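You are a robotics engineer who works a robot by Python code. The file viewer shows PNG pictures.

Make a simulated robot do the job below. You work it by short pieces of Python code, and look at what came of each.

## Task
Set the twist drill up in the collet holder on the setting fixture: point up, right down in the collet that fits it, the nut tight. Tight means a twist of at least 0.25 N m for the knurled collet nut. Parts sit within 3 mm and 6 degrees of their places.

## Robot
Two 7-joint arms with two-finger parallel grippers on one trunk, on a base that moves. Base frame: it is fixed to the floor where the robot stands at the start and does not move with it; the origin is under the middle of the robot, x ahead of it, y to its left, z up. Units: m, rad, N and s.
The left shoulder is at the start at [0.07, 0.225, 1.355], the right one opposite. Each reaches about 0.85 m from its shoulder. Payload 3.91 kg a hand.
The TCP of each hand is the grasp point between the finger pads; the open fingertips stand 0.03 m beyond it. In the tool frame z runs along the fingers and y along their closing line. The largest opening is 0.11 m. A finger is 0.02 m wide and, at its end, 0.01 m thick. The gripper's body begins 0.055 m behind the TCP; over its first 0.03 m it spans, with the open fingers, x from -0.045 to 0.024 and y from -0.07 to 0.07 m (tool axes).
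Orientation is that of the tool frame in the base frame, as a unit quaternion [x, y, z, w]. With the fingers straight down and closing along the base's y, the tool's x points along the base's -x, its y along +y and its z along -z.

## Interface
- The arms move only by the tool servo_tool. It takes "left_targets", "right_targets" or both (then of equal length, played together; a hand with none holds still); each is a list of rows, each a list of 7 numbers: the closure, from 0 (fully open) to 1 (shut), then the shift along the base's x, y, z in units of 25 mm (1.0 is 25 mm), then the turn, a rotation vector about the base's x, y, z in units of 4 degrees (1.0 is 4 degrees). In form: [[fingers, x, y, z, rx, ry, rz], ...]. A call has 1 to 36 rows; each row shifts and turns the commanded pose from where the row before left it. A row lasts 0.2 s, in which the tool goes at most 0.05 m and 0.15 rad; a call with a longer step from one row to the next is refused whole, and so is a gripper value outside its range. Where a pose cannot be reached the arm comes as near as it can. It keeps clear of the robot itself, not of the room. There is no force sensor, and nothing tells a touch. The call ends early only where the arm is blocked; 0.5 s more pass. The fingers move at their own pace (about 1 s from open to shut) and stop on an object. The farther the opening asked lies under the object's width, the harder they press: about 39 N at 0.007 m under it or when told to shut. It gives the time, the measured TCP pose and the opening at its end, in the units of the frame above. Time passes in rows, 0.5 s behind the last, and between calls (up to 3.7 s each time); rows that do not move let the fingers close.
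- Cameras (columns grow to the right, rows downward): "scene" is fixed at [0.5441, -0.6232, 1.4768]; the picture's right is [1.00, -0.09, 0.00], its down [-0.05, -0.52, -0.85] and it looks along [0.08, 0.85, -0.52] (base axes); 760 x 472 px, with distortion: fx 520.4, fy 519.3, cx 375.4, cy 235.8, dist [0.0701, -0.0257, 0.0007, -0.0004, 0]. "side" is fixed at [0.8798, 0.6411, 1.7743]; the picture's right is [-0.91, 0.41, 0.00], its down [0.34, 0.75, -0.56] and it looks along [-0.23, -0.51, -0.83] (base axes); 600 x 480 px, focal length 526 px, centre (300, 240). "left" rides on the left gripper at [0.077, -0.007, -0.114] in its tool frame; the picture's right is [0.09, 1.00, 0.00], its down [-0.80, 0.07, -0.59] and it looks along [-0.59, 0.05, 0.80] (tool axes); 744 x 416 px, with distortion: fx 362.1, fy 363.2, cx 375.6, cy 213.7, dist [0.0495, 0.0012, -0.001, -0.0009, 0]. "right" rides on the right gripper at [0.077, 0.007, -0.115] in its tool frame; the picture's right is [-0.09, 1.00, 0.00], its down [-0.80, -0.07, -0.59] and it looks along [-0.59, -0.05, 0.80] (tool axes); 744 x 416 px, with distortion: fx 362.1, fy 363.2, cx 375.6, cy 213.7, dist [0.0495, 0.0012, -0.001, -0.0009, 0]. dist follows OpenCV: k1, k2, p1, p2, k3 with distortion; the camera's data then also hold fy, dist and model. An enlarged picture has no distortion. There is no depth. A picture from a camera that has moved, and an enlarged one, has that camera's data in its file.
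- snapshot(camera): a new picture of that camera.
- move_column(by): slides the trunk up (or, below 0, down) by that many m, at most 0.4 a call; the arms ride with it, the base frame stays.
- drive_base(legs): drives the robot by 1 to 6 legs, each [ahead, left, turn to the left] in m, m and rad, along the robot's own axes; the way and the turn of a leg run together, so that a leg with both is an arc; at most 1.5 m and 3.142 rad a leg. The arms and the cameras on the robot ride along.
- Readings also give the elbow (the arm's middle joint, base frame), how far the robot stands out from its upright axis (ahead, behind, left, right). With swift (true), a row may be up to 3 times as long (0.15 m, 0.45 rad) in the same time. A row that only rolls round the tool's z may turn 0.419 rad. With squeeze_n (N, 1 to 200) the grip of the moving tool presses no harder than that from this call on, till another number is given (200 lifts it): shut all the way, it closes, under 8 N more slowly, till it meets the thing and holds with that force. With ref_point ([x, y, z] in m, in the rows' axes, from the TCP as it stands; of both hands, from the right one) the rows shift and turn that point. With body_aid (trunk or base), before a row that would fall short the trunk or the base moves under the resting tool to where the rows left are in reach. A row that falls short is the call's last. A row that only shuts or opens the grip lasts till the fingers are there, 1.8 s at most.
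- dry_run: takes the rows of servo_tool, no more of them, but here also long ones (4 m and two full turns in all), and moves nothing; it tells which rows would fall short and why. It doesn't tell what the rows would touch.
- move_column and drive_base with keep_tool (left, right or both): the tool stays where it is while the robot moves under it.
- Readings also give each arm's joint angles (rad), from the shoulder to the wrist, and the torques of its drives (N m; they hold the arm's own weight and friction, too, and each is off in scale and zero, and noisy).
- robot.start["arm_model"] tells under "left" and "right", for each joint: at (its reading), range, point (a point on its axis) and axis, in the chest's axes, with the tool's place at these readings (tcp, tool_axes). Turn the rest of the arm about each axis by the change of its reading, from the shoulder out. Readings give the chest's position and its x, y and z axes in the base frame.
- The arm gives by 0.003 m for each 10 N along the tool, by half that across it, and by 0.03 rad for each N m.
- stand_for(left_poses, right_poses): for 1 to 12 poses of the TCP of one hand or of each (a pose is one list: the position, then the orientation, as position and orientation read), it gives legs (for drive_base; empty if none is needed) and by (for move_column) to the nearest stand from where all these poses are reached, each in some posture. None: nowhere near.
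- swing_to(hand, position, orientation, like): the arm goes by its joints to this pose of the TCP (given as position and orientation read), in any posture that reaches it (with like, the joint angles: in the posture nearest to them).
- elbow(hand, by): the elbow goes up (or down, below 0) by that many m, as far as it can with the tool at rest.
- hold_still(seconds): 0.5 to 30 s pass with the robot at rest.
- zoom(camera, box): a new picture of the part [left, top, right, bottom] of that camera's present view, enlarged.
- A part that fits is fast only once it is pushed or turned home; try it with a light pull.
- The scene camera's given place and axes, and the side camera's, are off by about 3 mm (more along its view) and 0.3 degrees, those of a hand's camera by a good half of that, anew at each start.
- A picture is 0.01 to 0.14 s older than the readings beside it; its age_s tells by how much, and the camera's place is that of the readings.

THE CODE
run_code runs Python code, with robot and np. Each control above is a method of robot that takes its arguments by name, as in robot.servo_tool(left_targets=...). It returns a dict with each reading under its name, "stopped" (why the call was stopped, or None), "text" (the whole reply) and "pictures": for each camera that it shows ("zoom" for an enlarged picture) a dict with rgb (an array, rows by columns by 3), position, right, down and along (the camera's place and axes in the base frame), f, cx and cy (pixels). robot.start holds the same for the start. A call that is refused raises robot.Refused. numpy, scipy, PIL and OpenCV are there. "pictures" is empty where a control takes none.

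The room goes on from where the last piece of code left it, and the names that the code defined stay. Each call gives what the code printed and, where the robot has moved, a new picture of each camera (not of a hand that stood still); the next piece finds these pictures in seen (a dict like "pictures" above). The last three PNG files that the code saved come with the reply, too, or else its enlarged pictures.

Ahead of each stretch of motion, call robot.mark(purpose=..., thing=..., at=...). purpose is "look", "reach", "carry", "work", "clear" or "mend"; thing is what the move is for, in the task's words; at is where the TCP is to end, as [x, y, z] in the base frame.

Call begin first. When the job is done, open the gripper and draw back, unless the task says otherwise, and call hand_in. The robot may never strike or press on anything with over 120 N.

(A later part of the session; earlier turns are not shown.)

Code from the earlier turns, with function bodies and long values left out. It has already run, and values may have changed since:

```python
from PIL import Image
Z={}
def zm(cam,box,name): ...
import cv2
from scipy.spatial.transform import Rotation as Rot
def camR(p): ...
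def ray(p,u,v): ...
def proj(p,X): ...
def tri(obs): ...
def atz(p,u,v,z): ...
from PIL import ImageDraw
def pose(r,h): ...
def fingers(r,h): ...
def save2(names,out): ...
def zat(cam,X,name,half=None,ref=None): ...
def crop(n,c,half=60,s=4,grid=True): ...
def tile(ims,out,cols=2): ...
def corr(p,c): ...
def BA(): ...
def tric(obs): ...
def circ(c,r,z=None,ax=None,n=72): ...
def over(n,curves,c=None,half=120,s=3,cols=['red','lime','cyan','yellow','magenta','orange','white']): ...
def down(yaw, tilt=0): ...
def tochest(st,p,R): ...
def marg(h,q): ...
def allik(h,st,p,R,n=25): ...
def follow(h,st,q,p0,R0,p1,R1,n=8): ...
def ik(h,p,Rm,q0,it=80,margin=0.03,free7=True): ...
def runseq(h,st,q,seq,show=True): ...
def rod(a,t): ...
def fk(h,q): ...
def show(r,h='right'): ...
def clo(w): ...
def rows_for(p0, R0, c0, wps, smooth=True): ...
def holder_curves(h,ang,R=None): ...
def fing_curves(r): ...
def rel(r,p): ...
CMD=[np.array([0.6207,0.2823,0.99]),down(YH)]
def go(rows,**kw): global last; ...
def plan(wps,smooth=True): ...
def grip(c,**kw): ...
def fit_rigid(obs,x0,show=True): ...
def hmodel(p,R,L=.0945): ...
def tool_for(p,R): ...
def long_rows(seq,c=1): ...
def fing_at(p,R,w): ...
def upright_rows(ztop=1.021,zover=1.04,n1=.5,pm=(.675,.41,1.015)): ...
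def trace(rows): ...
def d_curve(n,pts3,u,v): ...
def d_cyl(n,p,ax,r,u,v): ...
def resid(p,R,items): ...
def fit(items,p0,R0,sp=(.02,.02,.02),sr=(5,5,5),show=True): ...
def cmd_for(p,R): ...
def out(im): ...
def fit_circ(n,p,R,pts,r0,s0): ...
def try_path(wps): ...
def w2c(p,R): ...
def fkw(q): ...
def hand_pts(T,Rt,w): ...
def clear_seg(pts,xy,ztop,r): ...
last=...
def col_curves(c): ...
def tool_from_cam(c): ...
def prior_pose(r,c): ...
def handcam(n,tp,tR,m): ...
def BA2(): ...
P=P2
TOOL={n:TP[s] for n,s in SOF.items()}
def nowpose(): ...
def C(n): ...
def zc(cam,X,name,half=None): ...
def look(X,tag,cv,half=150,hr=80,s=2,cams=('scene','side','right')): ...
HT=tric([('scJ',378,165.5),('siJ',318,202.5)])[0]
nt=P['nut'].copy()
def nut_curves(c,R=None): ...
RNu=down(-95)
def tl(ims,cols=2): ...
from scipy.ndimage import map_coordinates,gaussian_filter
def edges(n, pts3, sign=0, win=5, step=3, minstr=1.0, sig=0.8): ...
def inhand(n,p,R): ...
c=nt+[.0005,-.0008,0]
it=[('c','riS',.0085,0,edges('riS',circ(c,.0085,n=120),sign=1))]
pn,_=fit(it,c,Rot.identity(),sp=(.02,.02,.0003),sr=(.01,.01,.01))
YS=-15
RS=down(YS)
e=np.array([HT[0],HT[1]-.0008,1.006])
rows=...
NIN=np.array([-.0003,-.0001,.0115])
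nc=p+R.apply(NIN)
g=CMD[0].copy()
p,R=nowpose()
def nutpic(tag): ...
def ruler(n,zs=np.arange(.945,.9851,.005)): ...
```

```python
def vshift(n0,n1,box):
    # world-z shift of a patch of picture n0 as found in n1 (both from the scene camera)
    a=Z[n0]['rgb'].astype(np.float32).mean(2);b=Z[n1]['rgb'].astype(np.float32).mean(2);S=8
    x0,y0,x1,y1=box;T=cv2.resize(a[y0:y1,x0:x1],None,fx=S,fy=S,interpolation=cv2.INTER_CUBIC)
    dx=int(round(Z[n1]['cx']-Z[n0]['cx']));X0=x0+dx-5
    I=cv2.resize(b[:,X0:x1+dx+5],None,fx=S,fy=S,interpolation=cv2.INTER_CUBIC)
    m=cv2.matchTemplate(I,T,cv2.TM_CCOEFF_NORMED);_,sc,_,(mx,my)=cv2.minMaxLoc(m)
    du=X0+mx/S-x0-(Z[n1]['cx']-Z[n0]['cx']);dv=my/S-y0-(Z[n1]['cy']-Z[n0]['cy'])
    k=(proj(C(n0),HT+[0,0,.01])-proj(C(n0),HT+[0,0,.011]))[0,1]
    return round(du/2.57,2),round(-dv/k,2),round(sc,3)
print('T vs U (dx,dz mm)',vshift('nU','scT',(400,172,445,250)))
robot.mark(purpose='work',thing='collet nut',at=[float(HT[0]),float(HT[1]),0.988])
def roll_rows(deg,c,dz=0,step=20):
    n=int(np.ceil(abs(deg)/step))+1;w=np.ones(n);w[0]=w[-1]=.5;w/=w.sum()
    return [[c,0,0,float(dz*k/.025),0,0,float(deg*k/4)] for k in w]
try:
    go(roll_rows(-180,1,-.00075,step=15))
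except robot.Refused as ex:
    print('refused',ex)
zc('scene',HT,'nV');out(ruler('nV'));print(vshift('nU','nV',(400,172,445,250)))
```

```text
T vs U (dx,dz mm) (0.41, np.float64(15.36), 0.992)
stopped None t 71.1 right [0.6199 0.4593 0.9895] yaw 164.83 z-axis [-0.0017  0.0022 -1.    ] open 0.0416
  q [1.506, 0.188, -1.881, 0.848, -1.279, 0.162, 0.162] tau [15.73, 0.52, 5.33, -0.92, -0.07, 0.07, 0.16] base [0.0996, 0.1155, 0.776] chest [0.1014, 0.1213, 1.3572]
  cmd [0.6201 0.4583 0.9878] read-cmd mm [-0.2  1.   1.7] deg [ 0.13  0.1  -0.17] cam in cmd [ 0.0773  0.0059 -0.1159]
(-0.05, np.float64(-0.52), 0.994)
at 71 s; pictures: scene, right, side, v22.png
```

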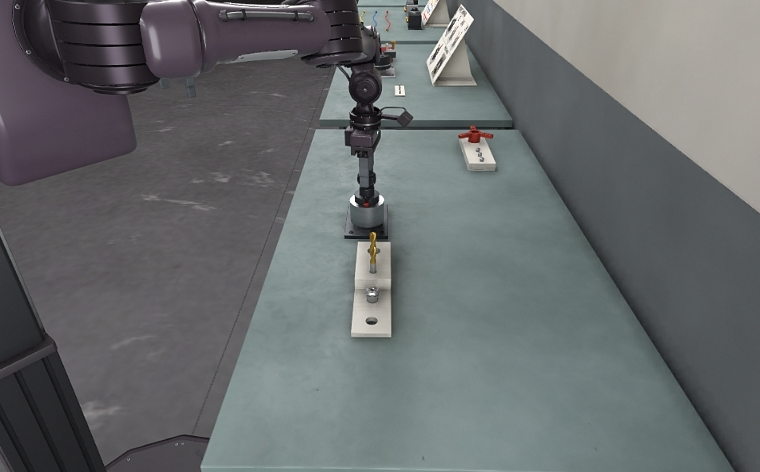

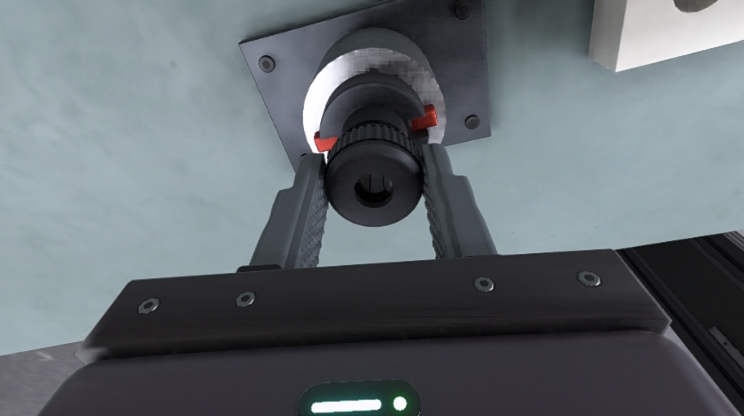

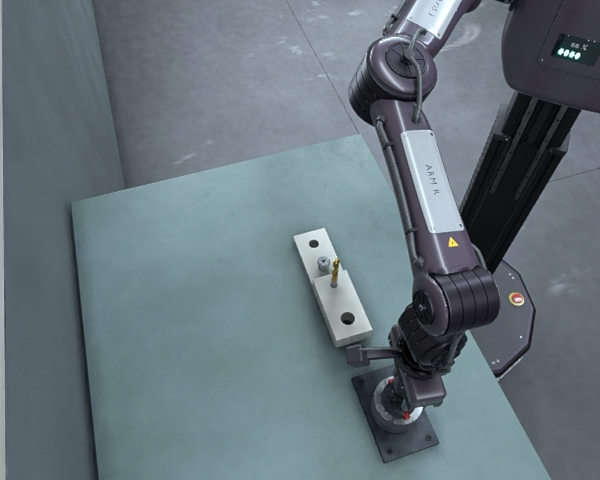

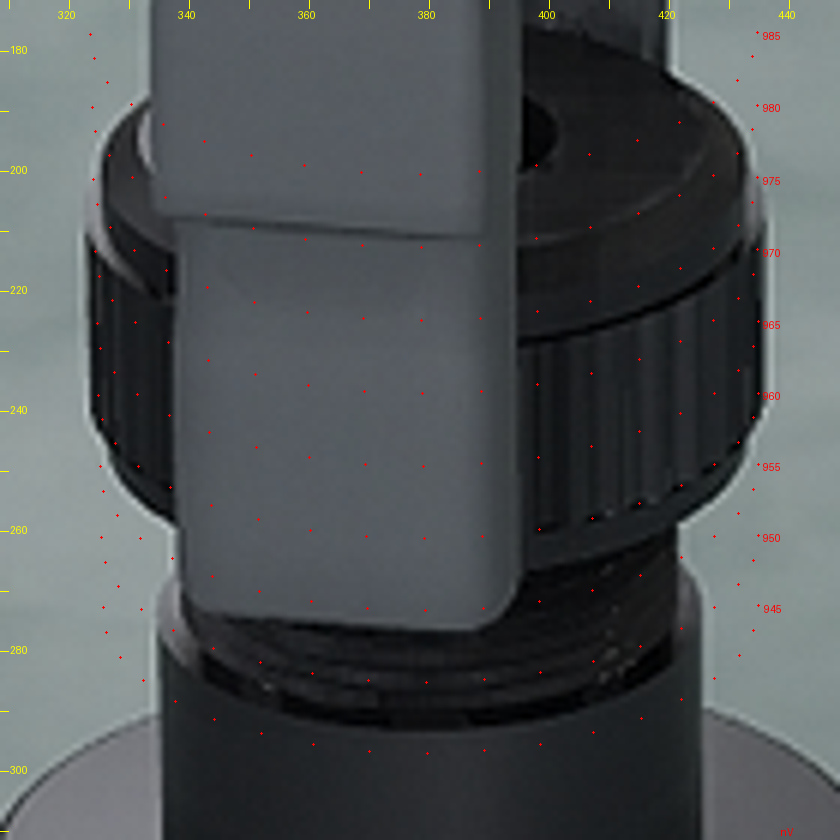

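```python
go(roll_rows(-155,1,0,step=20))
zc('scene',HT,'nW');out(ruler('nW'));print(vshift('nU','nW',(400,172,445,250)))
print('plate',fit_circ('riR',nt+[0,-.0006,0],Rot.identity(),[(371,223.4),(350,218),(395,215.5)],8.5,-4),fit_circ('riR',nt+[0,-.0006,0],Rot.identity(),[(371,231.2),(336,198),(406,198),(371,166.6)],8.5,0))
zc('right',HT+[0,0,.016],'riW',half=40);out(Image.fromarray((np.clip((Z['riW']['rgb']/255.)**.6,0,1)*255).astype(np.uint8)))
out(crop('scP',proj(C('scP'),nt)[0],50,8))
```

```text
stopped None t 73.3 right [0.6193 0.4584 0.9885] yaw 9.76 z-axis [ 0.0022 -0.0018 -1.    ] open 0.0416
  q [1.435, 0.183, -1.73, 0.78, -1.342, 0.033, 2.786] tau [16.24, 0.23, 5.07, -0.83, 0.37, -0.29, 0.16] base [0.0996, 0.1155, 0.776] chest [0.1022, 0.1207, 1.3626]
  cmd [0.6201 0.4583 0.9878] read-cmd mm [-0.8  0.1  0.7] deg [-0.1  -0.12 -0.24] cam in cmd [ 0.0764  0.0082 -0.1146]
(0.15, np.float64(-1.09), 0.774)
plate (array([ 9.4, -5.6]), array([-0.1,  0.7, -0.6])) (array([8.5, 0.1]), array([ 0.2,  0.6, -1. ,  0.2]))
at 73 s; pictures: scene, right, side, v23.png, v24.png, v25.png
```

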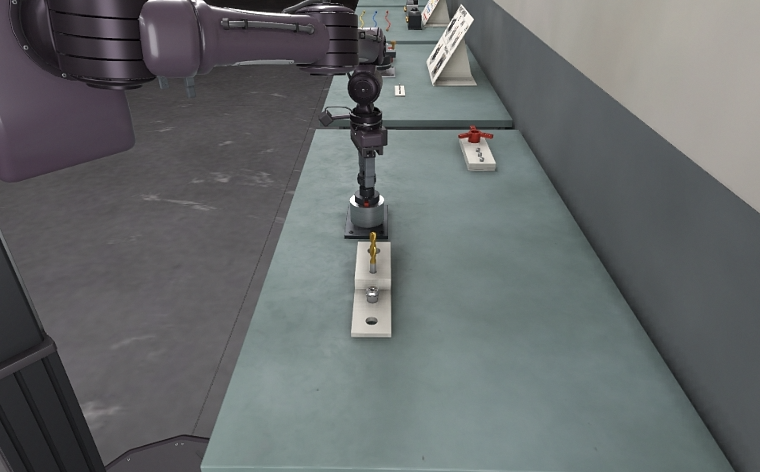

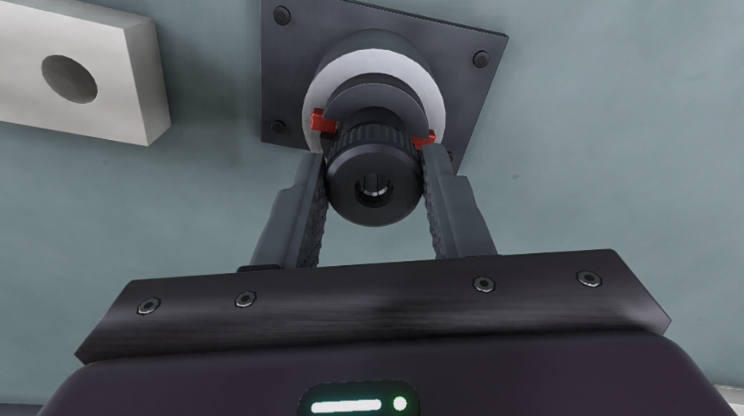

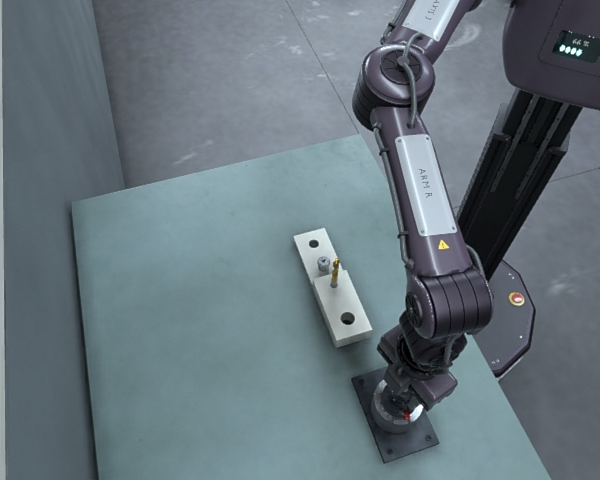

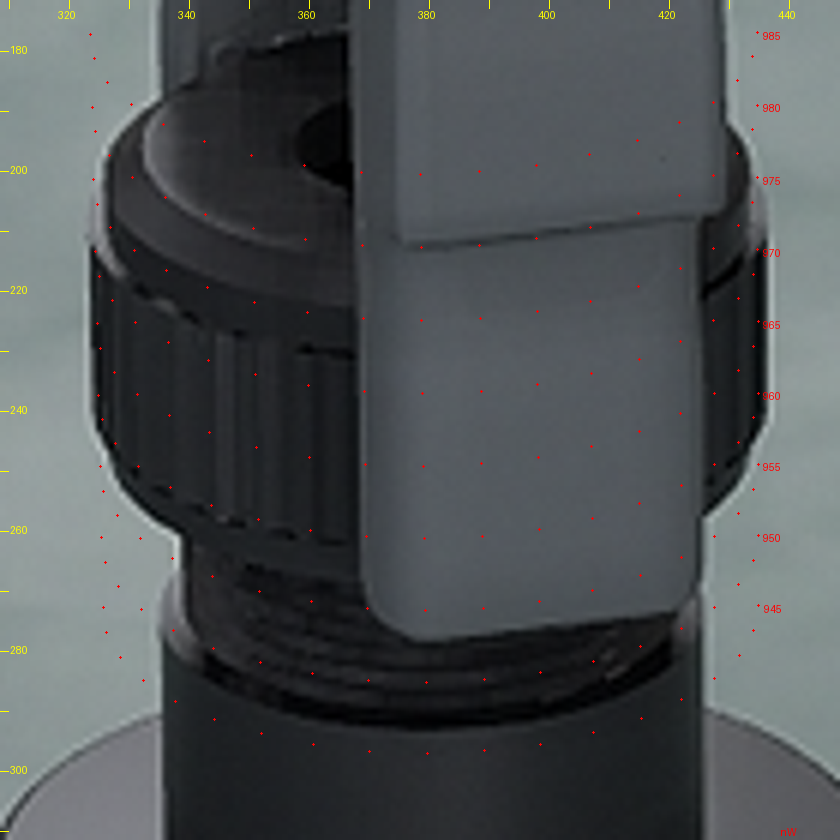

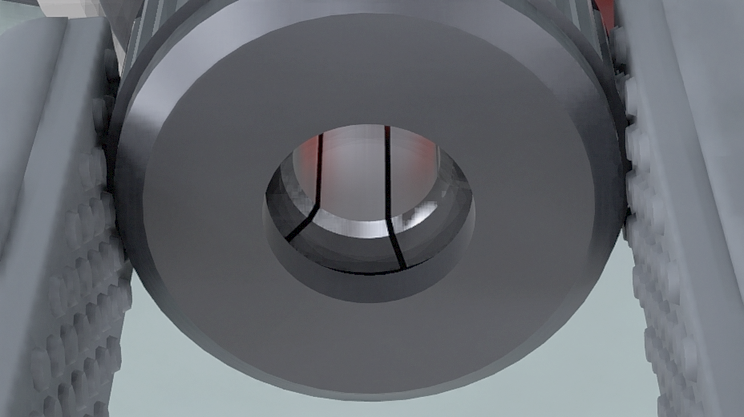

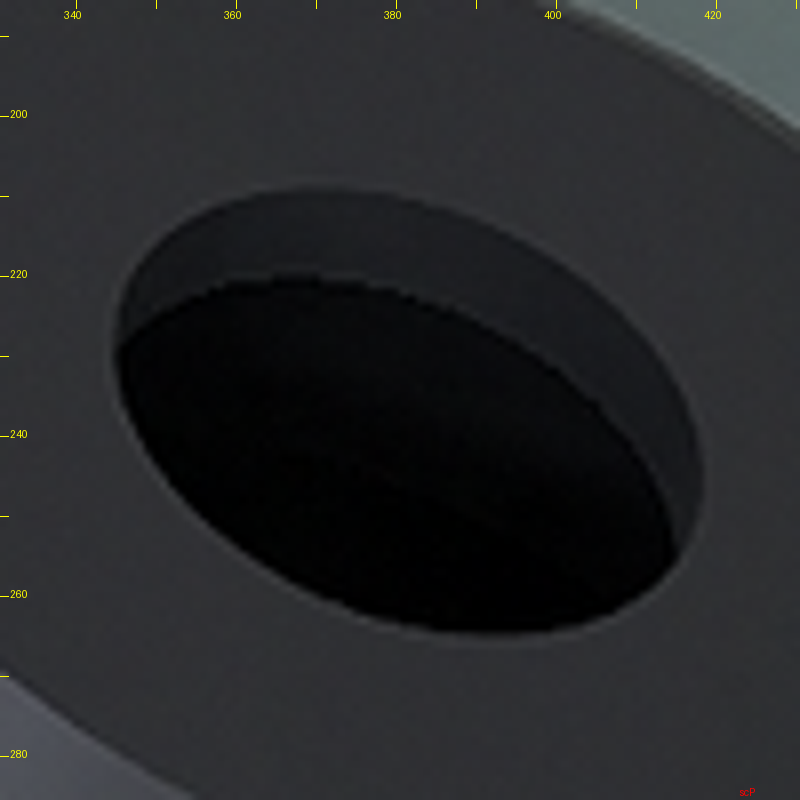

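```python
CO=clo(.052)
go([[CO,0,0,0,0,0,0]]+roll_rows(335,CO,0,step=22.5)+[[1,0,0,0,0,0,0]])
zc('scene',HT,'nX');print('after regrip vs U',vshift('nU','nX',(400,172,445,250)))
go(roll_rows(-335,1,-.0014,step=20))
zc('scene',HT,'nY');out(ruler('nY'));print('vs W',vshift('nW','nY',(315,172,362,262)))
zc('right',HT+[0,0,.0145],'riY',half=40);out(Image.fromarray((np.clip((Z['riY']['rgb']/255.)**.6,0,1)*255).astype(np.uint8)))
```

```text
stopped None t 78.8 right [0.6201 0.4589 0.9879] yaw -15.06 z-axis [ 0.0037 -0.0025 -1.    ] open 0.0418
  q [1.688, 0.108, -2.346, 0.988, -0.955, 0.489, -2.684] tau [16.97, -0.64, 5.09, -2.73, 0.23, 0.35, 0.13] base [0.0996, 0.1155, 0.776] chest [0.103, 0.1221, 1.361]
  cmd [0.6201 0.4583 0.9878] read-cmd mm [0.  0.6 0.1] deg [-0.14 -0.21 -0.06] cam in cmd [ 0.0757  0.0075 -0.1134]
after regrip vs U (0.1, np.float64(-1.15), 0.983)
stopped None t 82.8 right [0.6201 0.4588 0.9857] yaw 9.52 z-axis [ 4.e-03  3.e-04 -1.e+00] open 0.0418
  q [1.421, 0.185, -1.714, 0.775, -1.34, 0.012, 2.784] tau [16.37, 0.26, 5.31, 0.07, -0.21, 0.15, 0.16] base [0.0996, 0.1155, 0.776] chest [0.1017, 0.1206, 1.3645]
  cmd [0.6201 0.4583 0.9864] read-cmd mm [ 0.   0.5 -0.7] deg [ 0.02 -0.23 -0.48] cam in cmd [ 0.0759  0.0084 -0.1138]
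vs W (0.1, np.float64(-1.41), 0.979)
at 83 s; pictures: scene, side, v26.png, v27.png
```

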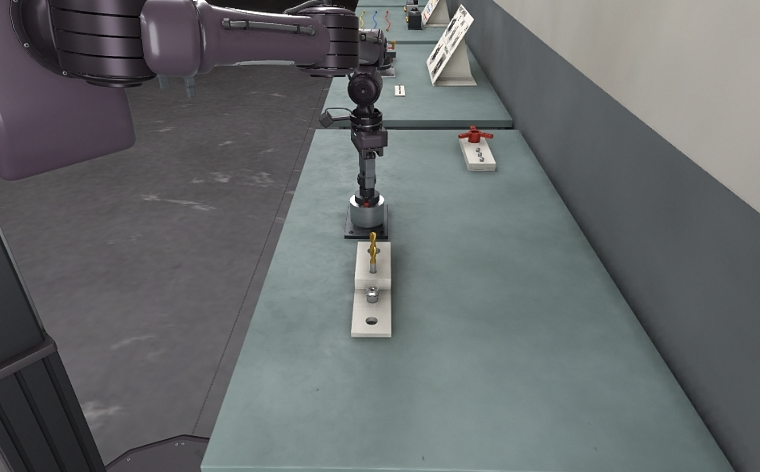

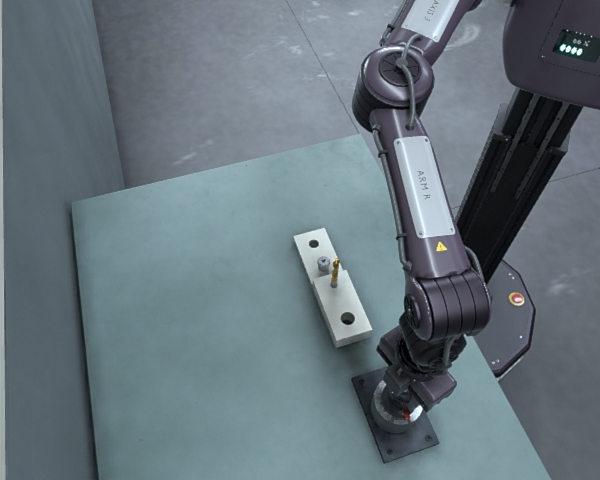

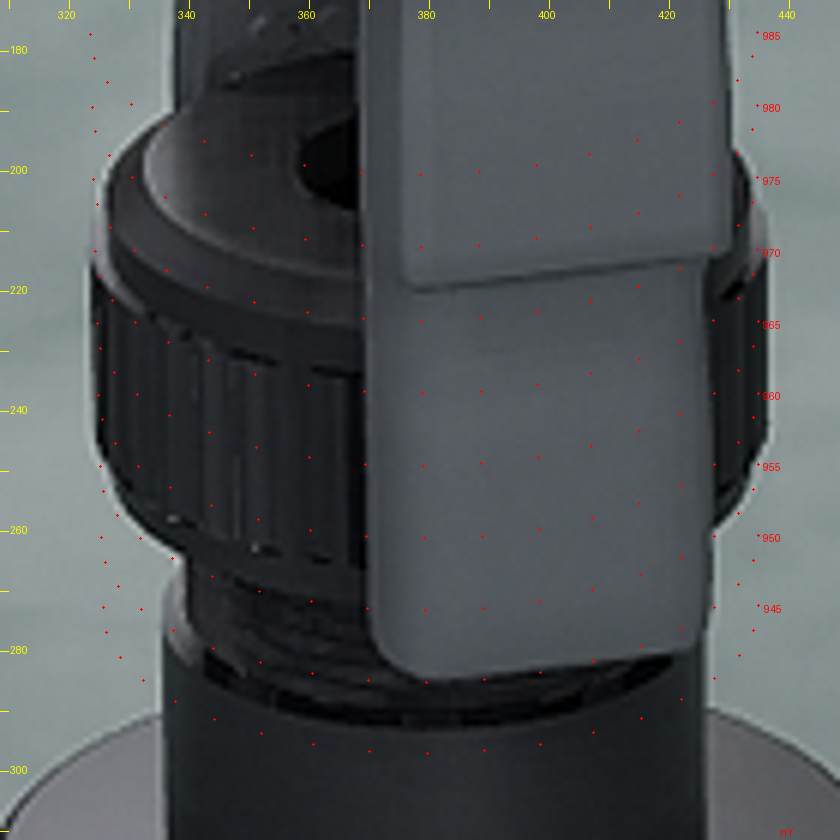

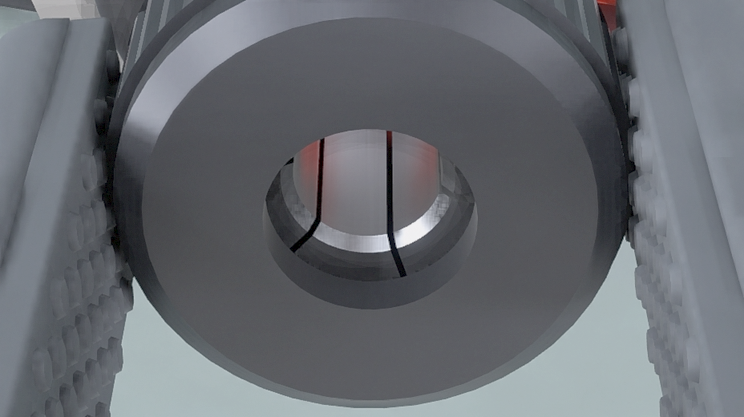

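```python
cc=HT+[.0006,0,.008]
e1=[q for q in edges('scQ',circ(cc,.011,n=120),sign=-1,win=3,step=2) if q[0]<370 or q[1]>proj(C('scQ'),cc)[0,1]+2]
e2=edges('siQ',circ(cc,.011,n=120),sign=-1,win=4,step=3)
pc,Rc=fit([('c','scQ',.011,0,e1),('c','siQ',.011,0,e2)],cc,Rot.identity(),sr=(1,1,.01),show=False);print('collet top',pc,np.degrees(Rc.as_rotvec()))
nc=HT+[0,0,.015]
pts=[(358,199.3),(368,193),(368,206.3)];pts2=[(332.5,198),(340,210),(350,214.5),(360,216.7)]
pn,_=fit([('c','nY',.0085,0,pts),('c','nY',.0183,0,pts2)],nc,Rot.identity(),sp=(.002,.00005,.02),sr=(.01,.01,.01));print('nut top',pn)
print('gap mm',(pn[2]-.004-pc[2])*1e3)
tl([over('nY',nut_curves(pn),half=70,s=6),over('scQ',col_curves(pc),half=70,s=6)])
```

```text
collet top [0.62114134 0.45878413 0.96880692] [ 4.18387391e-01 -1.37446518e+00 -4.18236229e-07]
res [0.4, -1.9, -0.2, 0.1, -0.0, -0.2, -0.6]
shift mm [0.49 0.   0.5 ] rot deg [-0.  0. -0.] sd [0.27 0.05 0.26 0.01 0.01 0.01]
nut top [0.62057401 0.45910183 0.97611029]
gap mm 3.3033616211699535
at 83 s; pictures: v28.png
```

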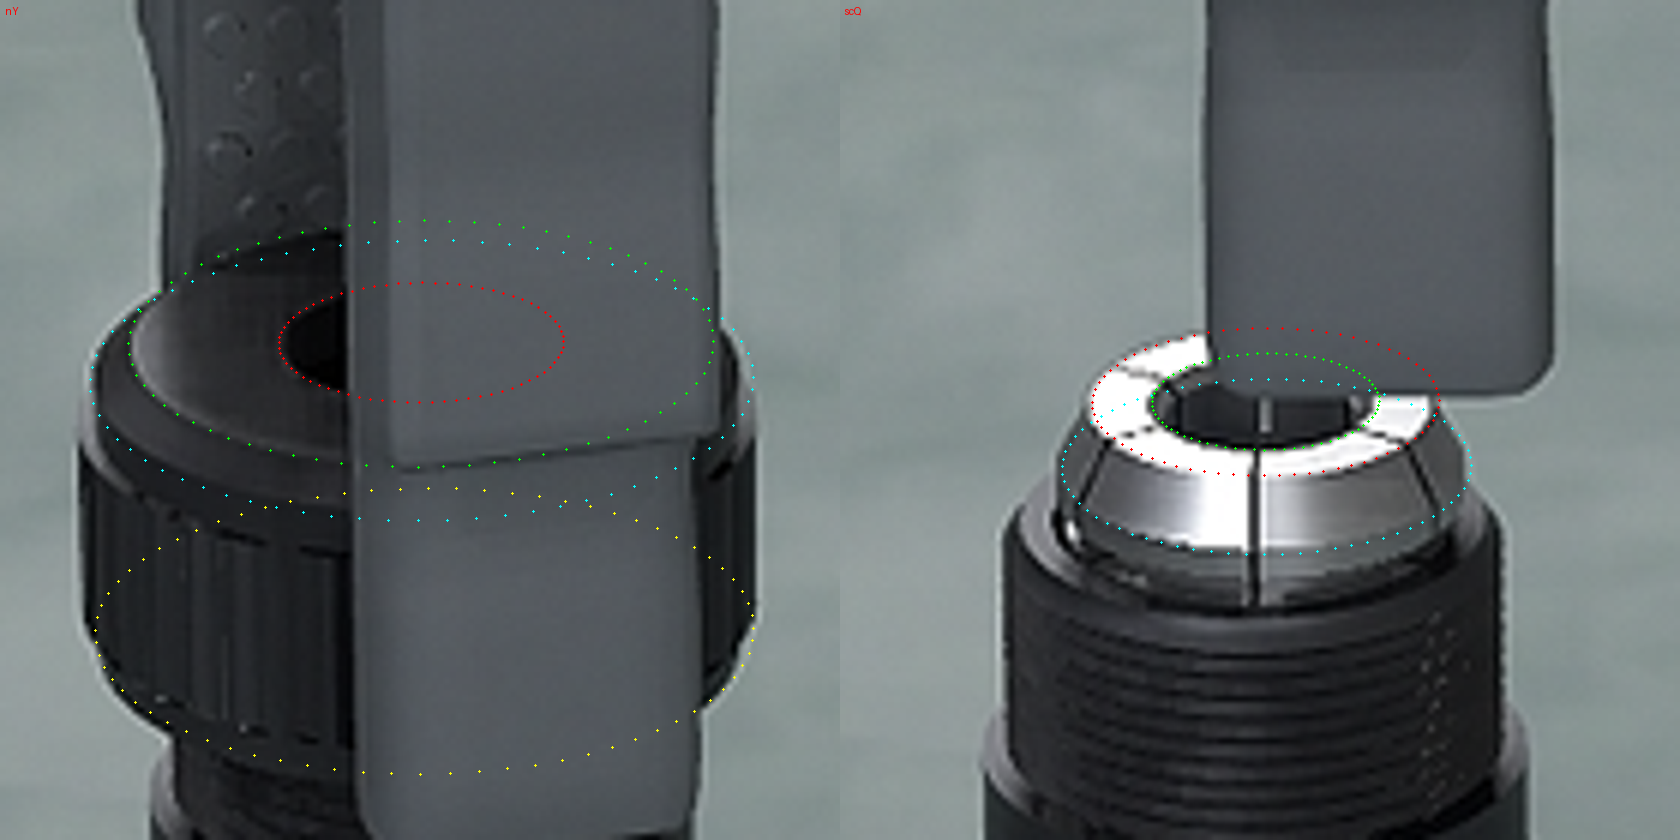

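```python
go([[CO,0,0,0,0,0,0]]+roll_rows(335,CO,0,step=22.5)+[[1,0,0,0,0,0,0]]+roll_rows(-250,1,-.00104,step=20))
print('tau7',[robot.snapshot(camera='side').get('right_joint torques') for i in range(1)])
if last['right_joint torques'][6]<0.25:
    go(roll_rows(-85,1,-.00035,step=17))
zc('scene',HT,'nZ');out(ruler('nZ'));print('vs Y',vshift('nY','nZ',(315,172,362,262)))
zc('right',HT+[0,0,.013],'riZ',half=40);out(Image.fromarray((np.clip((Z['riZ']['rgb']/255.)**.6,0,1)*255).astype(np.uint8)))
```

```text
stopped None t 90.8 right [0.6213 0.4583 0.9838] yaw 94.94 z-axis [ 2.8e-03  1.0e-04 -1.0e+00] open 0.0414
  q [1.454, 0.182, -1.81, 0.803, -1.299, 0.091, 1.339] tau [18.99, -0.03, 6.34, -0.82, 0.5, -0.09, 0.15] base [0.0996, 0.1155, 0.776] chest [0.102, 0.1203, 1.3645]
  cmd [0.6201 0.4583 0.9853] read-cmd mm [ 1.2 -0.  -1.5] deg [ 0.01 -0.16 -0.06] cam in cmd [ 0.0767  0.0066 -0.1139]
tau7 [None]
stopped None t 92.3 right [0.6194 0.4576 0.9838] yaw 9.87 z-axis [ 0.0022 -0.0018 -1.    ] open 0.0414
  q [1.398, 0.173, -1.691, 0.744, -1.342, -0.01, 2.756] tau [18.66, 0.49, 5.6, 0.07, 0.64, -0.11, 0.16] base [0.0996, 0.1155, 0.776] chest [0.1016, 0.1205, 1.3684]
  cmd [0.6201 0.4583 0.985 ] read-cmd mm [-0.7 -0.7 -1.2] deg [-0.1  -0.12 -0.13] cam in cmd [ 0.078   0.0074 -0.1127]
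vs Y (0.0, np.float64(-1.3), 0.97)
at 92 s; pictures: scene, side, v29.png, v30.png
```

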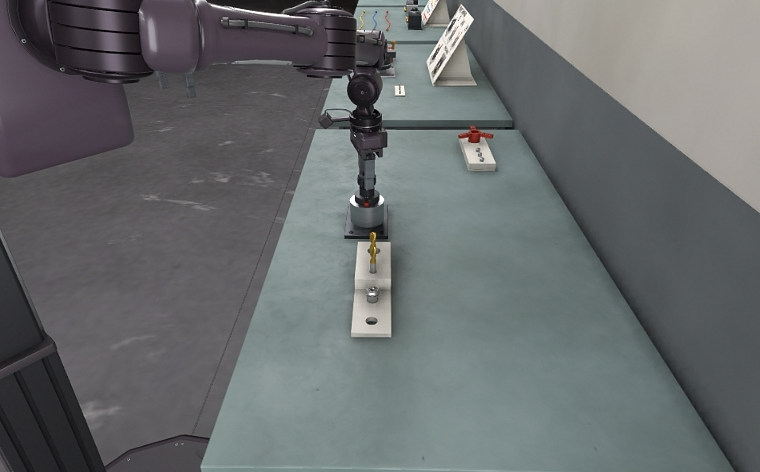

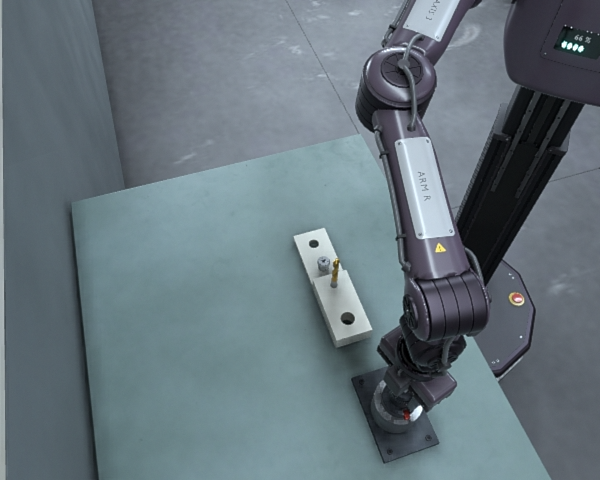

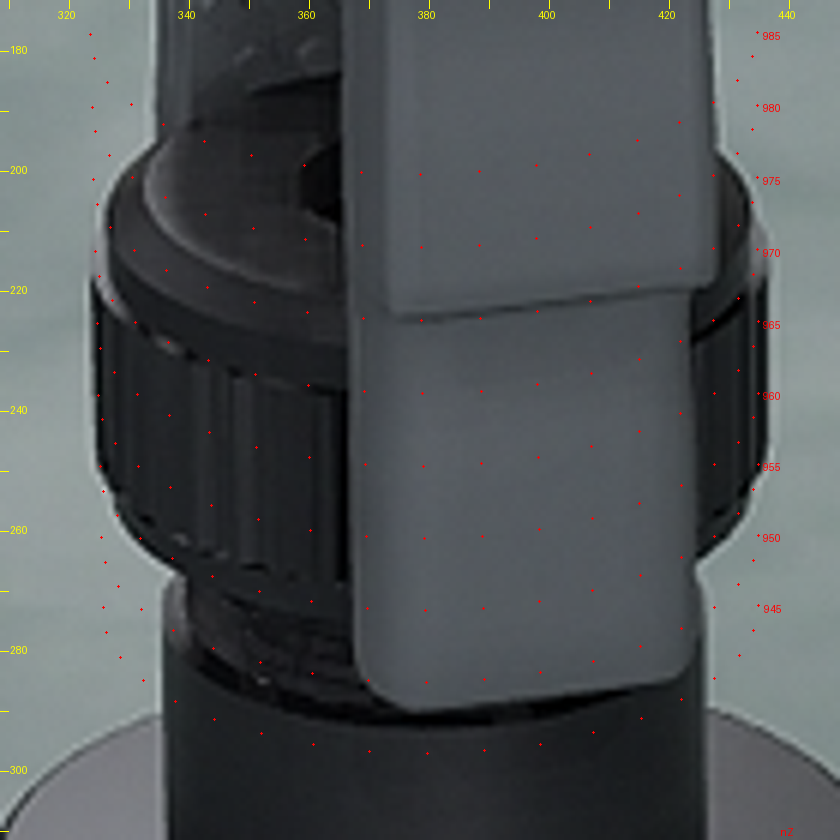

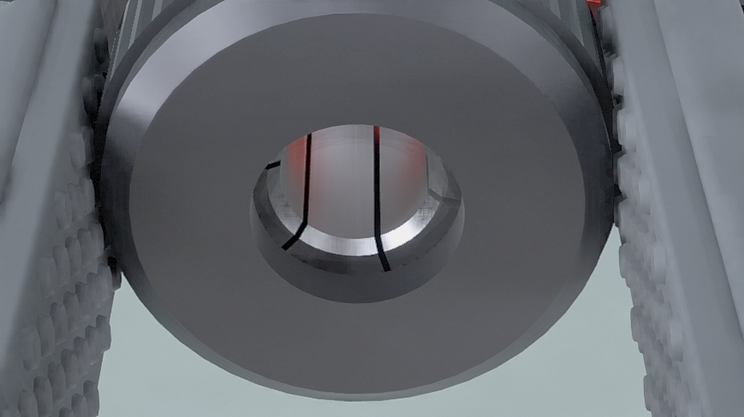

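```python
def tilted(phi,tilt,zc_=.963,depth=.021):
    R=down(phi,-tilt)
    if R.apply([1,0,0])[2]<0:R=down(phi,tilt)
    return np.array([HT[0],HT[1],zc_])-R.apply([0,0,depth]),R
p,R=tilted(-125,28);print(p,R.as_matrix().round(2))
for zch in[1.368,1.3]:
    st=(.102,.1205,44.4,zch);print('chest',zch)
    for rng_ in[np.arange(-125,61,15),np.arange(-125,-311,-15)]:
        q=np.array([1.6,.3,-2.0,1.3,-.7,-.3,-1.])
        for phi in rng_:
            q,e,el=ik('right',*tochest(st,*tilted(phi,28)),q,it=40);print('  ',phi,round(e*1e3,1),round(marg('right',q).min(),2),q.round(2))
```

```text
[0.61442936 0.45102587 0.9815419 ] [[ 0.51  0.82  0.27]
 [ 0.72 -0.57  0.38]
 [ 0.47  0.   -0.88]]
chest 1.368
   -125 0.0 0.6 [ 1.49  0.53 -1.97  1.47 -0.77 -0.36 -0.87]
   -110 0.0 0.6 [ 1.49  0.59 -1.97  1.47 -0.68 -0.22 -1.19]
   -95 0.0 0.6 [ 1.48  0.62 -1.97  1.42 -0.64 -0.06 -1.48]
   -80 0.0 0.6 [ 1.48  0.61 -1.97  1.34 -0.64  0.13 -1.75]
   -65 0.0 0.6 [ 1.48  0.56 -1.97  1.21 -0.69  0.32 -2.03]
   -50 0.0 0.6 [ 1.47  0.47 -1.97  1.03 -0.8   0.51 -2.34]
   -35 0.0 0.33 [ 1.46  0.31 -2.03  0.78 -0.92  0.71 -2.67]
   -20 0.0 0.14 [ 1.46  0.11 -2.32  0.52 -0.88  1.05 -2.86]
   -5 41.8 0.03 [ 1.44  0.   -2.54  0.41 -0.55  1.33 -2.78]
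   10 103.0 0.03 [ 1.33 -0.05 -2.54  0.15 -0.05  1.57 -2.56]
   25 128.7 0.03 [ 1.38 -0.04 -2.54  0.27  0.02  1.59 -2.7 ]
   40 163.4 0.03 [ 1.45 -0.06 -2.54  0.34  0.02  1.6  -2.92]
   55 196.8 -0.14 [ 1.45 -0.11 -2.54  0.31  0.02  1.65 -3.14]
   -125 0.0 0.6 [ 1.49  0.53 -1.97  1.47 -0.77 -0.36 -0.87]
   -140 0.0 0.57 [ 1.49  0.44 -1.96  1.43 -0.9  -0.44 -0.55]
   -155 0.0 0.44 [ 1.53  0.3  -2.03  1.34 -1.02 -0.41 -0.19]
   -170 0.0 0.33 [ 1.54  0.17 -2.07  1.2  -1.14 -0.33  0.12]
   -185 0.0 0.21 [ 1.52  0.04 -2.09  1.01 -1.26 -0.24  0.33]
   -200 0.0 0.1 [ 1.46 -0.09 -2.08  0.73 -1.36 -0.16  0.46]
   -215 0.0 0.04 [ 1.39 -0.36 -2.53  0.32 -1.37  0.37  0.61]
   -230 203.1 0.03 [ 1.58 -0.37 -2.54  0.52 -1.04  1.07  1.19]
   -245 274.9 0.03 [ 1.69 -0.37 -2.54  0.61 -0.77  1.31  1.59]
   -260 310.7 0.03 [ 1.72 -0.37 -2.54  0.63 -0.57  1.45  1.95]
   -275 316.8 0.03 [ 1.69 -0.33 -2.54  0.58 -0.33  1.55  2.37]
   -290 240.7 0.03 [ 1.36 -0.24 -2.54  0.06  0.02  1.78  2.92]
   -305 214.4 -0.14 [ 1.34 -0.21 -2.54  0.06  0.02  1.77  3.14]
chest 1.3
   -125 0.0 0.58 [ 1.66  0.56 -1.97  1.58 -0.88 -0.28 -0.77]
   -110 0.0 0.6 [ 1.65  0.63 -1.97  1.58 -0.79 -0.17 -1.1 ]
   -95 0.0 0.6 [ 1.64  0.66 -1.97  1.53 -0.74 -0.01 -1.39]
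   -80 0.0 0.6 [ 1.63  0.66 -1.97  1.45 -0.74  0.16 -1.68]
   -65 0.0 0.6 [ 1.63  0.61 -1.97  1.32 -0.78  0.35 -1.97]
   -50 0.0 0.6 [ 1.61  0.52 -1.97  1.16 -0.87  0.53 -2.28]
   -35 0.0 0.42 [ 1.62  0.39 -2.06  0.95 -0.95  0.74 -2.58]
   -20 0.0 0.12 [ 1.62  0.19 -2.25  0.7  -1.01  1.01 -2.89]
   -5 14.0 0.03 [ 1.62  0.04 -2.54  0.57 -0.8   1.31 -2.94]
   10 101.2 0.03 [ 1.63 -0.03 -2.54  0.52 -0.49  1.49 -2.91]
   25 154.9 0.03 [ 1.63 -0.06 -2.54  0.48 -0.15  1.6  -2.83]
   40 149.6 0.03 [ 1.44 -0.11 -2.54  0.12  0.11  1.8  -2.82]
   55 182.8 -0.07 [ 1.46 -0.15 -2.54  0.13  0.09  1.82 -3.07]
   -125 0.0 0.58 [ 1.66  0.56 -1.97  1.58 -0.88 -0.28 -0.77]
   -140 0.0 0.48 [ 1.7   0.44 -2.03  1.54 -0.98 -0.32 -0.42]
   -155 0.0 0.38 [ 1.74  0.31 -2.09  1.46 -1.09 -0.28 -0.08]
   -170 0.0 0.29 [ 1.75  0.17 -2.15  1.34 -1.18 -0.18  0.22]
   -185 0.0 0.18 [ 1.73  0.05 -2.17  1.17 -1.28 -0.07  0.43]
   -200 0.0 0.07 [ 1.67 -0.07 -2.18  0.93 -1.39  0.03  0.56]
   -215 8.8 0.03 [ 1.61 -0.24 -2.32  0.62 -1.44  0.25  0.65]
   -230 145.6 0.03 [ 1.66 -0.37 -2.54  0.53 -1.28  1.    0.97]
   -245 243.5 0.03 [ 1.84 -0.37 -2.54  0.72 -0.91  1.31  1.47]
   -260 285.3 0.03 [ 1.89 -0.37 -2.54  0.77 -0.68  1.45  1.86]
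   -275 301.5 0.03 [ 1.88 -0.36 -2.54  0.77 -0.5   1.54  2.21]
   -290 281.4 0.03 [ 1.82 -0.26 -2.54  0.67 -0.22  1.62  2.68]
   -305 189.7 -0.35 [ 1.5  -0.15 -2.54  0.18  0.25  1.81  3.35]
at 92 s; pictures: none, as the robot has not moved
```

```python
dm=np.array([.6126,.207,.93])
zc('scene',dm,'scd');zc('side',dm,'sid')
tl([crop('scd',proj(C('scd'),P['tip'])[0]+[0,30],50,8),crop('scd',proj(C('scd'),[.6126,.207,.89])[0],50,8)])
out(crop('sid',proj(C('sid'),dm)[0],105,5))
```

```text
at 92 s; pictures: v31.png, v32.png
```

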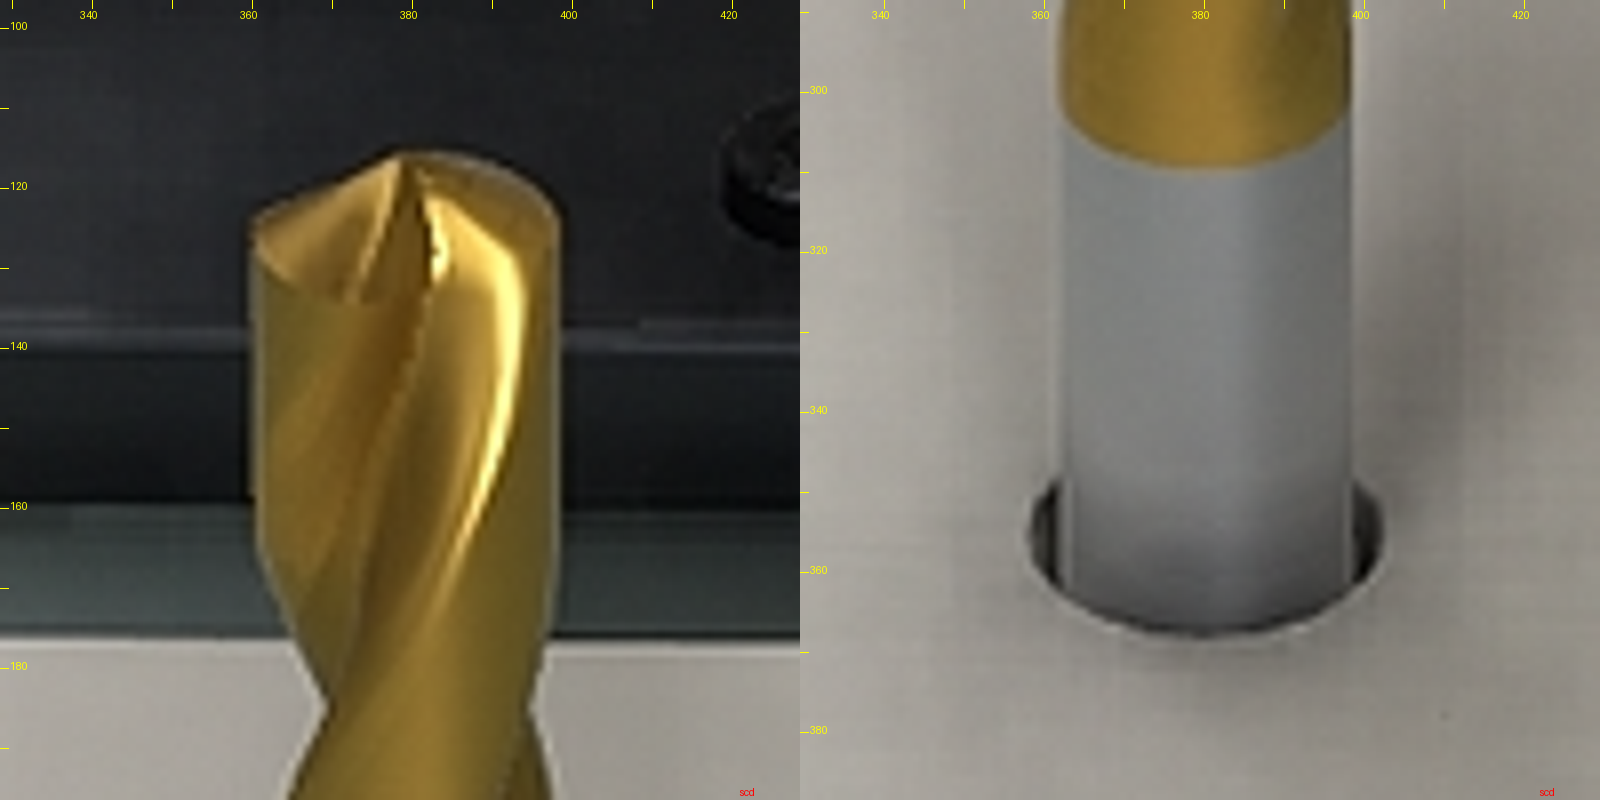

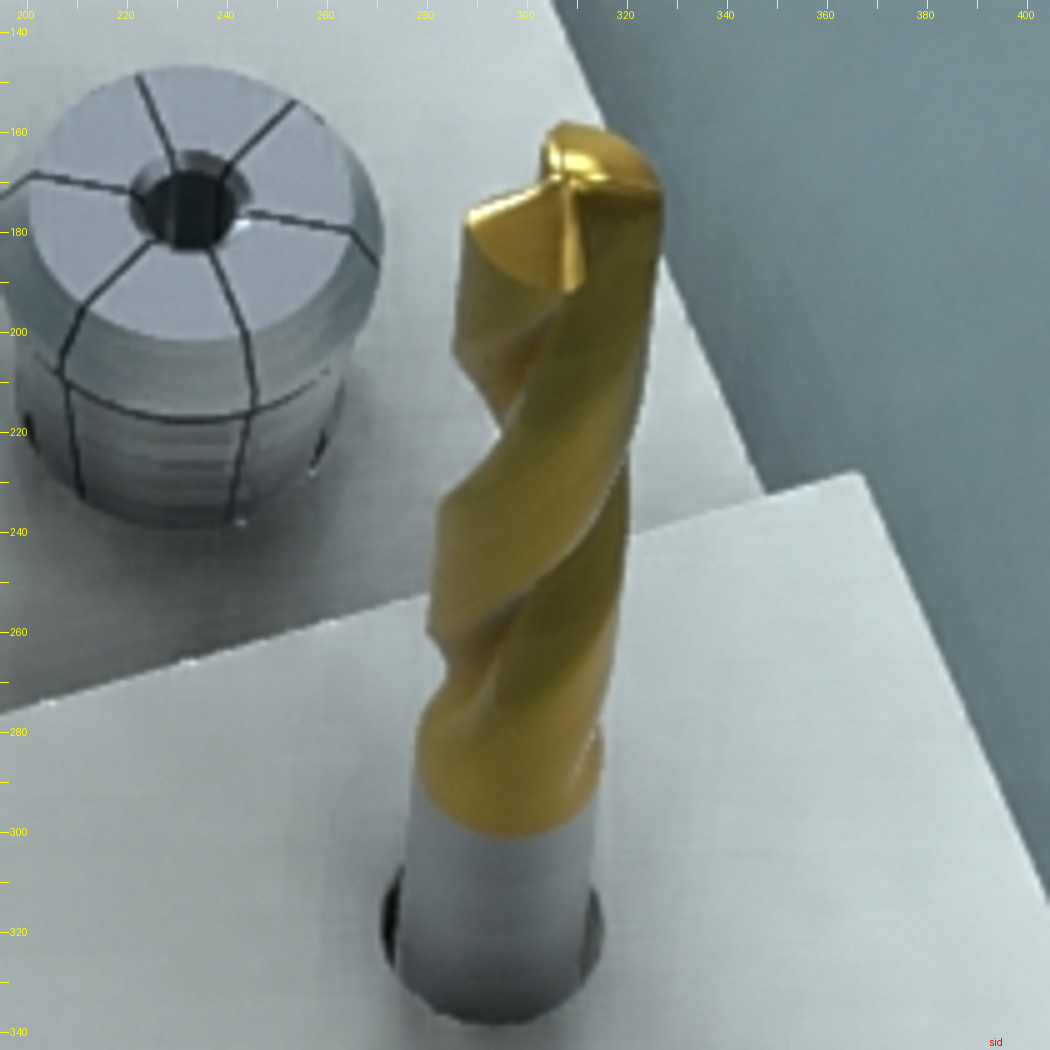

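```python
dt=tric([('scd',379,116.3),('sid',308,169.5)]);db=tric([('scd',380.3,355),('sid',293,319)]);print(dt,db)
DT=dt[0];DB=db[0];Dm=DB+(DT-DB)*.5
g=CMD[0].copy();R0=CMD[1];RD=down(-276)
robot.mark(purpose='reach',thing='twist drill',at=[float(Dm[0]),float(Dm[1]),0.94])
off=np.array([0,-.0005,0])
wps=[(g+[0,0,.035],R0,CO,.018),(np.array([.618,.40,1.04]),down(-330),clo(.05),.025),(np.array([Dm[0],Dm[1]+.008,1.035]),RD,clo(.04),.03),(np.array([Dm[0],Dm[1],.99])+off,RD,clo(.036),.016)]
rows=plan(wps);rows=[[CO,0,0,0,0,0,0]]+rows
print(len(rows),robot.dry_run(right_targets=rows)['text'])
go(rows);print(last['right_elbow'])
p,R=nowpose();print(p)
def drill_curves(top,bot):
    ax=(top-bot)/np.linalg.norm(top-bot);Rr=Rot.align_vectors([ax],[[0,0,1]])[0]
    return [np.vstack([circ(bot+(top-bot)*s,.006,ax=Rr,n=24) for s in np.linspace(0,.96,5)]),np.array([top,top])]
look(DT-[0,0,.02],'a',drill_curves(DT,DB)+fing_at(p,R,.0375),half=170,hr=100)
```

```text
(array([0.61303334, 0.20856569, 0.97347498]), [0.3, 0.3]) (array([0.6128189 , 0.20818536, 0.88287575]), [0.1, 0.1])
18 every row is in reach
stopped None t 98.4 right [0.6128 0.2099 0.9885] yaw 83.68 z-axis [-0.0073 -0.0038 -1.    ] open 0.0366
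  q [1.719, 1.009, -2.159, 1.847, -1.103, -0.044, 1.688] tau [11.29, -0.98, 7.23, -0.03, 0.03, 0.01, 0.16] base [0.0996, 0.1155, 0.776] chest [0.1017, 0.1199, 1.3685]
  cmd [0.6129 0.2079 0.99  ] read-cmd mm [-0.1  2.  -1.5] deg [-0.22  0.42 -0.32] cam in cmd [ 0.0755  0.0075 -0.1128]
[0.6029, -0.0494, 1.3859]
[0.61243081 0.2096209  0.98838832]
at 98 s; pictures: scene, right, side, v33.png
```

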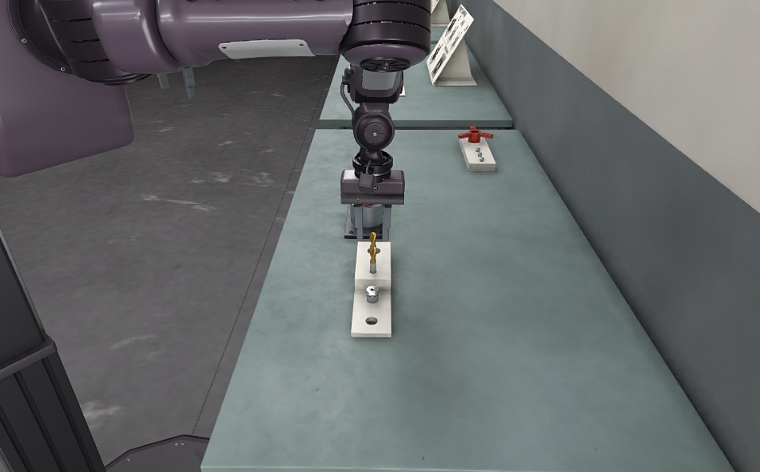

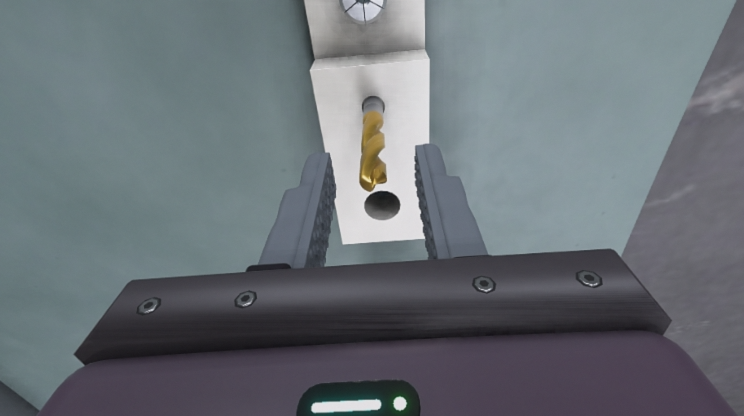

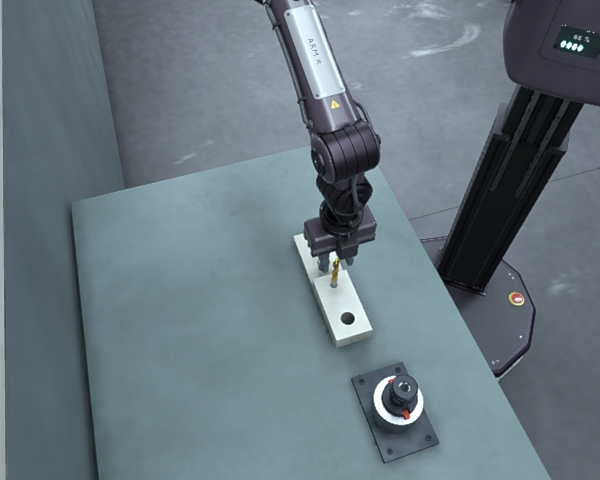

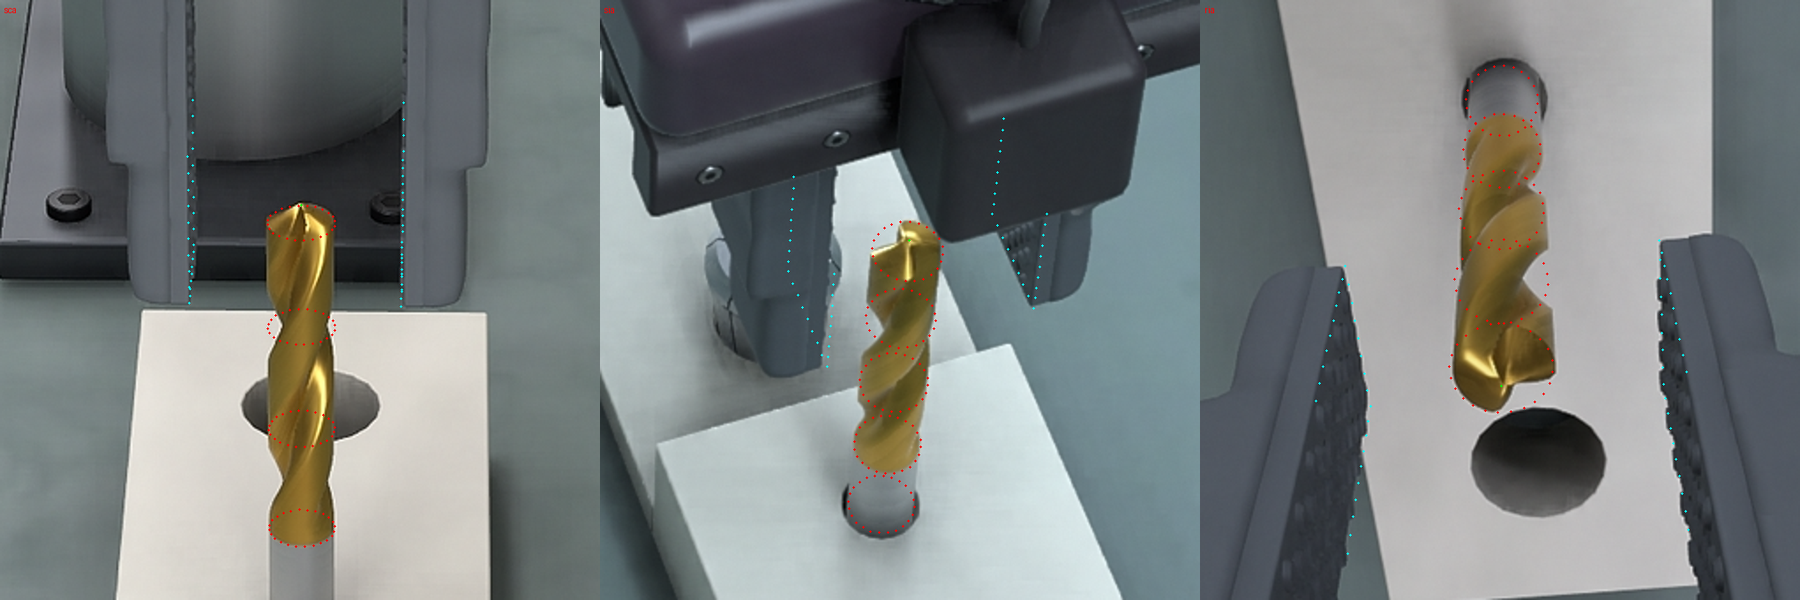

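```python
g=CMD[0].copy();d=np.array([.0006,-.001,0])
go(plan([(g+d+[0,0,-.03],RD,clo(.03),.015),(g+d+[0,0,-.047],RD,clo(.024),.009)])+[[1,0,0,0,0,0,0]])
p,R=nowpose();print(p);pD=p.copy();RDtrue=R
look(np.array([.6129,.2084,.92]),'b',drill_curves(DT,DB)+fing_at(p,R,.0135),half=200,hr=130)
```

```text
stopped None t 100.8 right [0.6134 0.2083 0.9422] yaw 83.84 z-axis [ 0.0012 -0.0043 -1.    ] open 0.0114
  q [1.6, 0.96, -2.175, 1.759, -0.998, -0.087, 1.653] tau [12.07, 0.11, 7.04, -0.04, -0.01, -0.05, 0.07] base [0.0996, 0.1155, 0.776] chest [0.1015, 0.12, 1.3685]
  cmd [0.6135 0.2069 0.943 ] read-cmd mm [-0.1  1.4 -0.8] deg [-0.25 -0.07 -0.16] cam in cmd [ 0.0746  0.0073 -0.1133]
[0.61340614 0.20876231 0.94204464]
at 101 s; pictures: scene, right, side, v34.png
```

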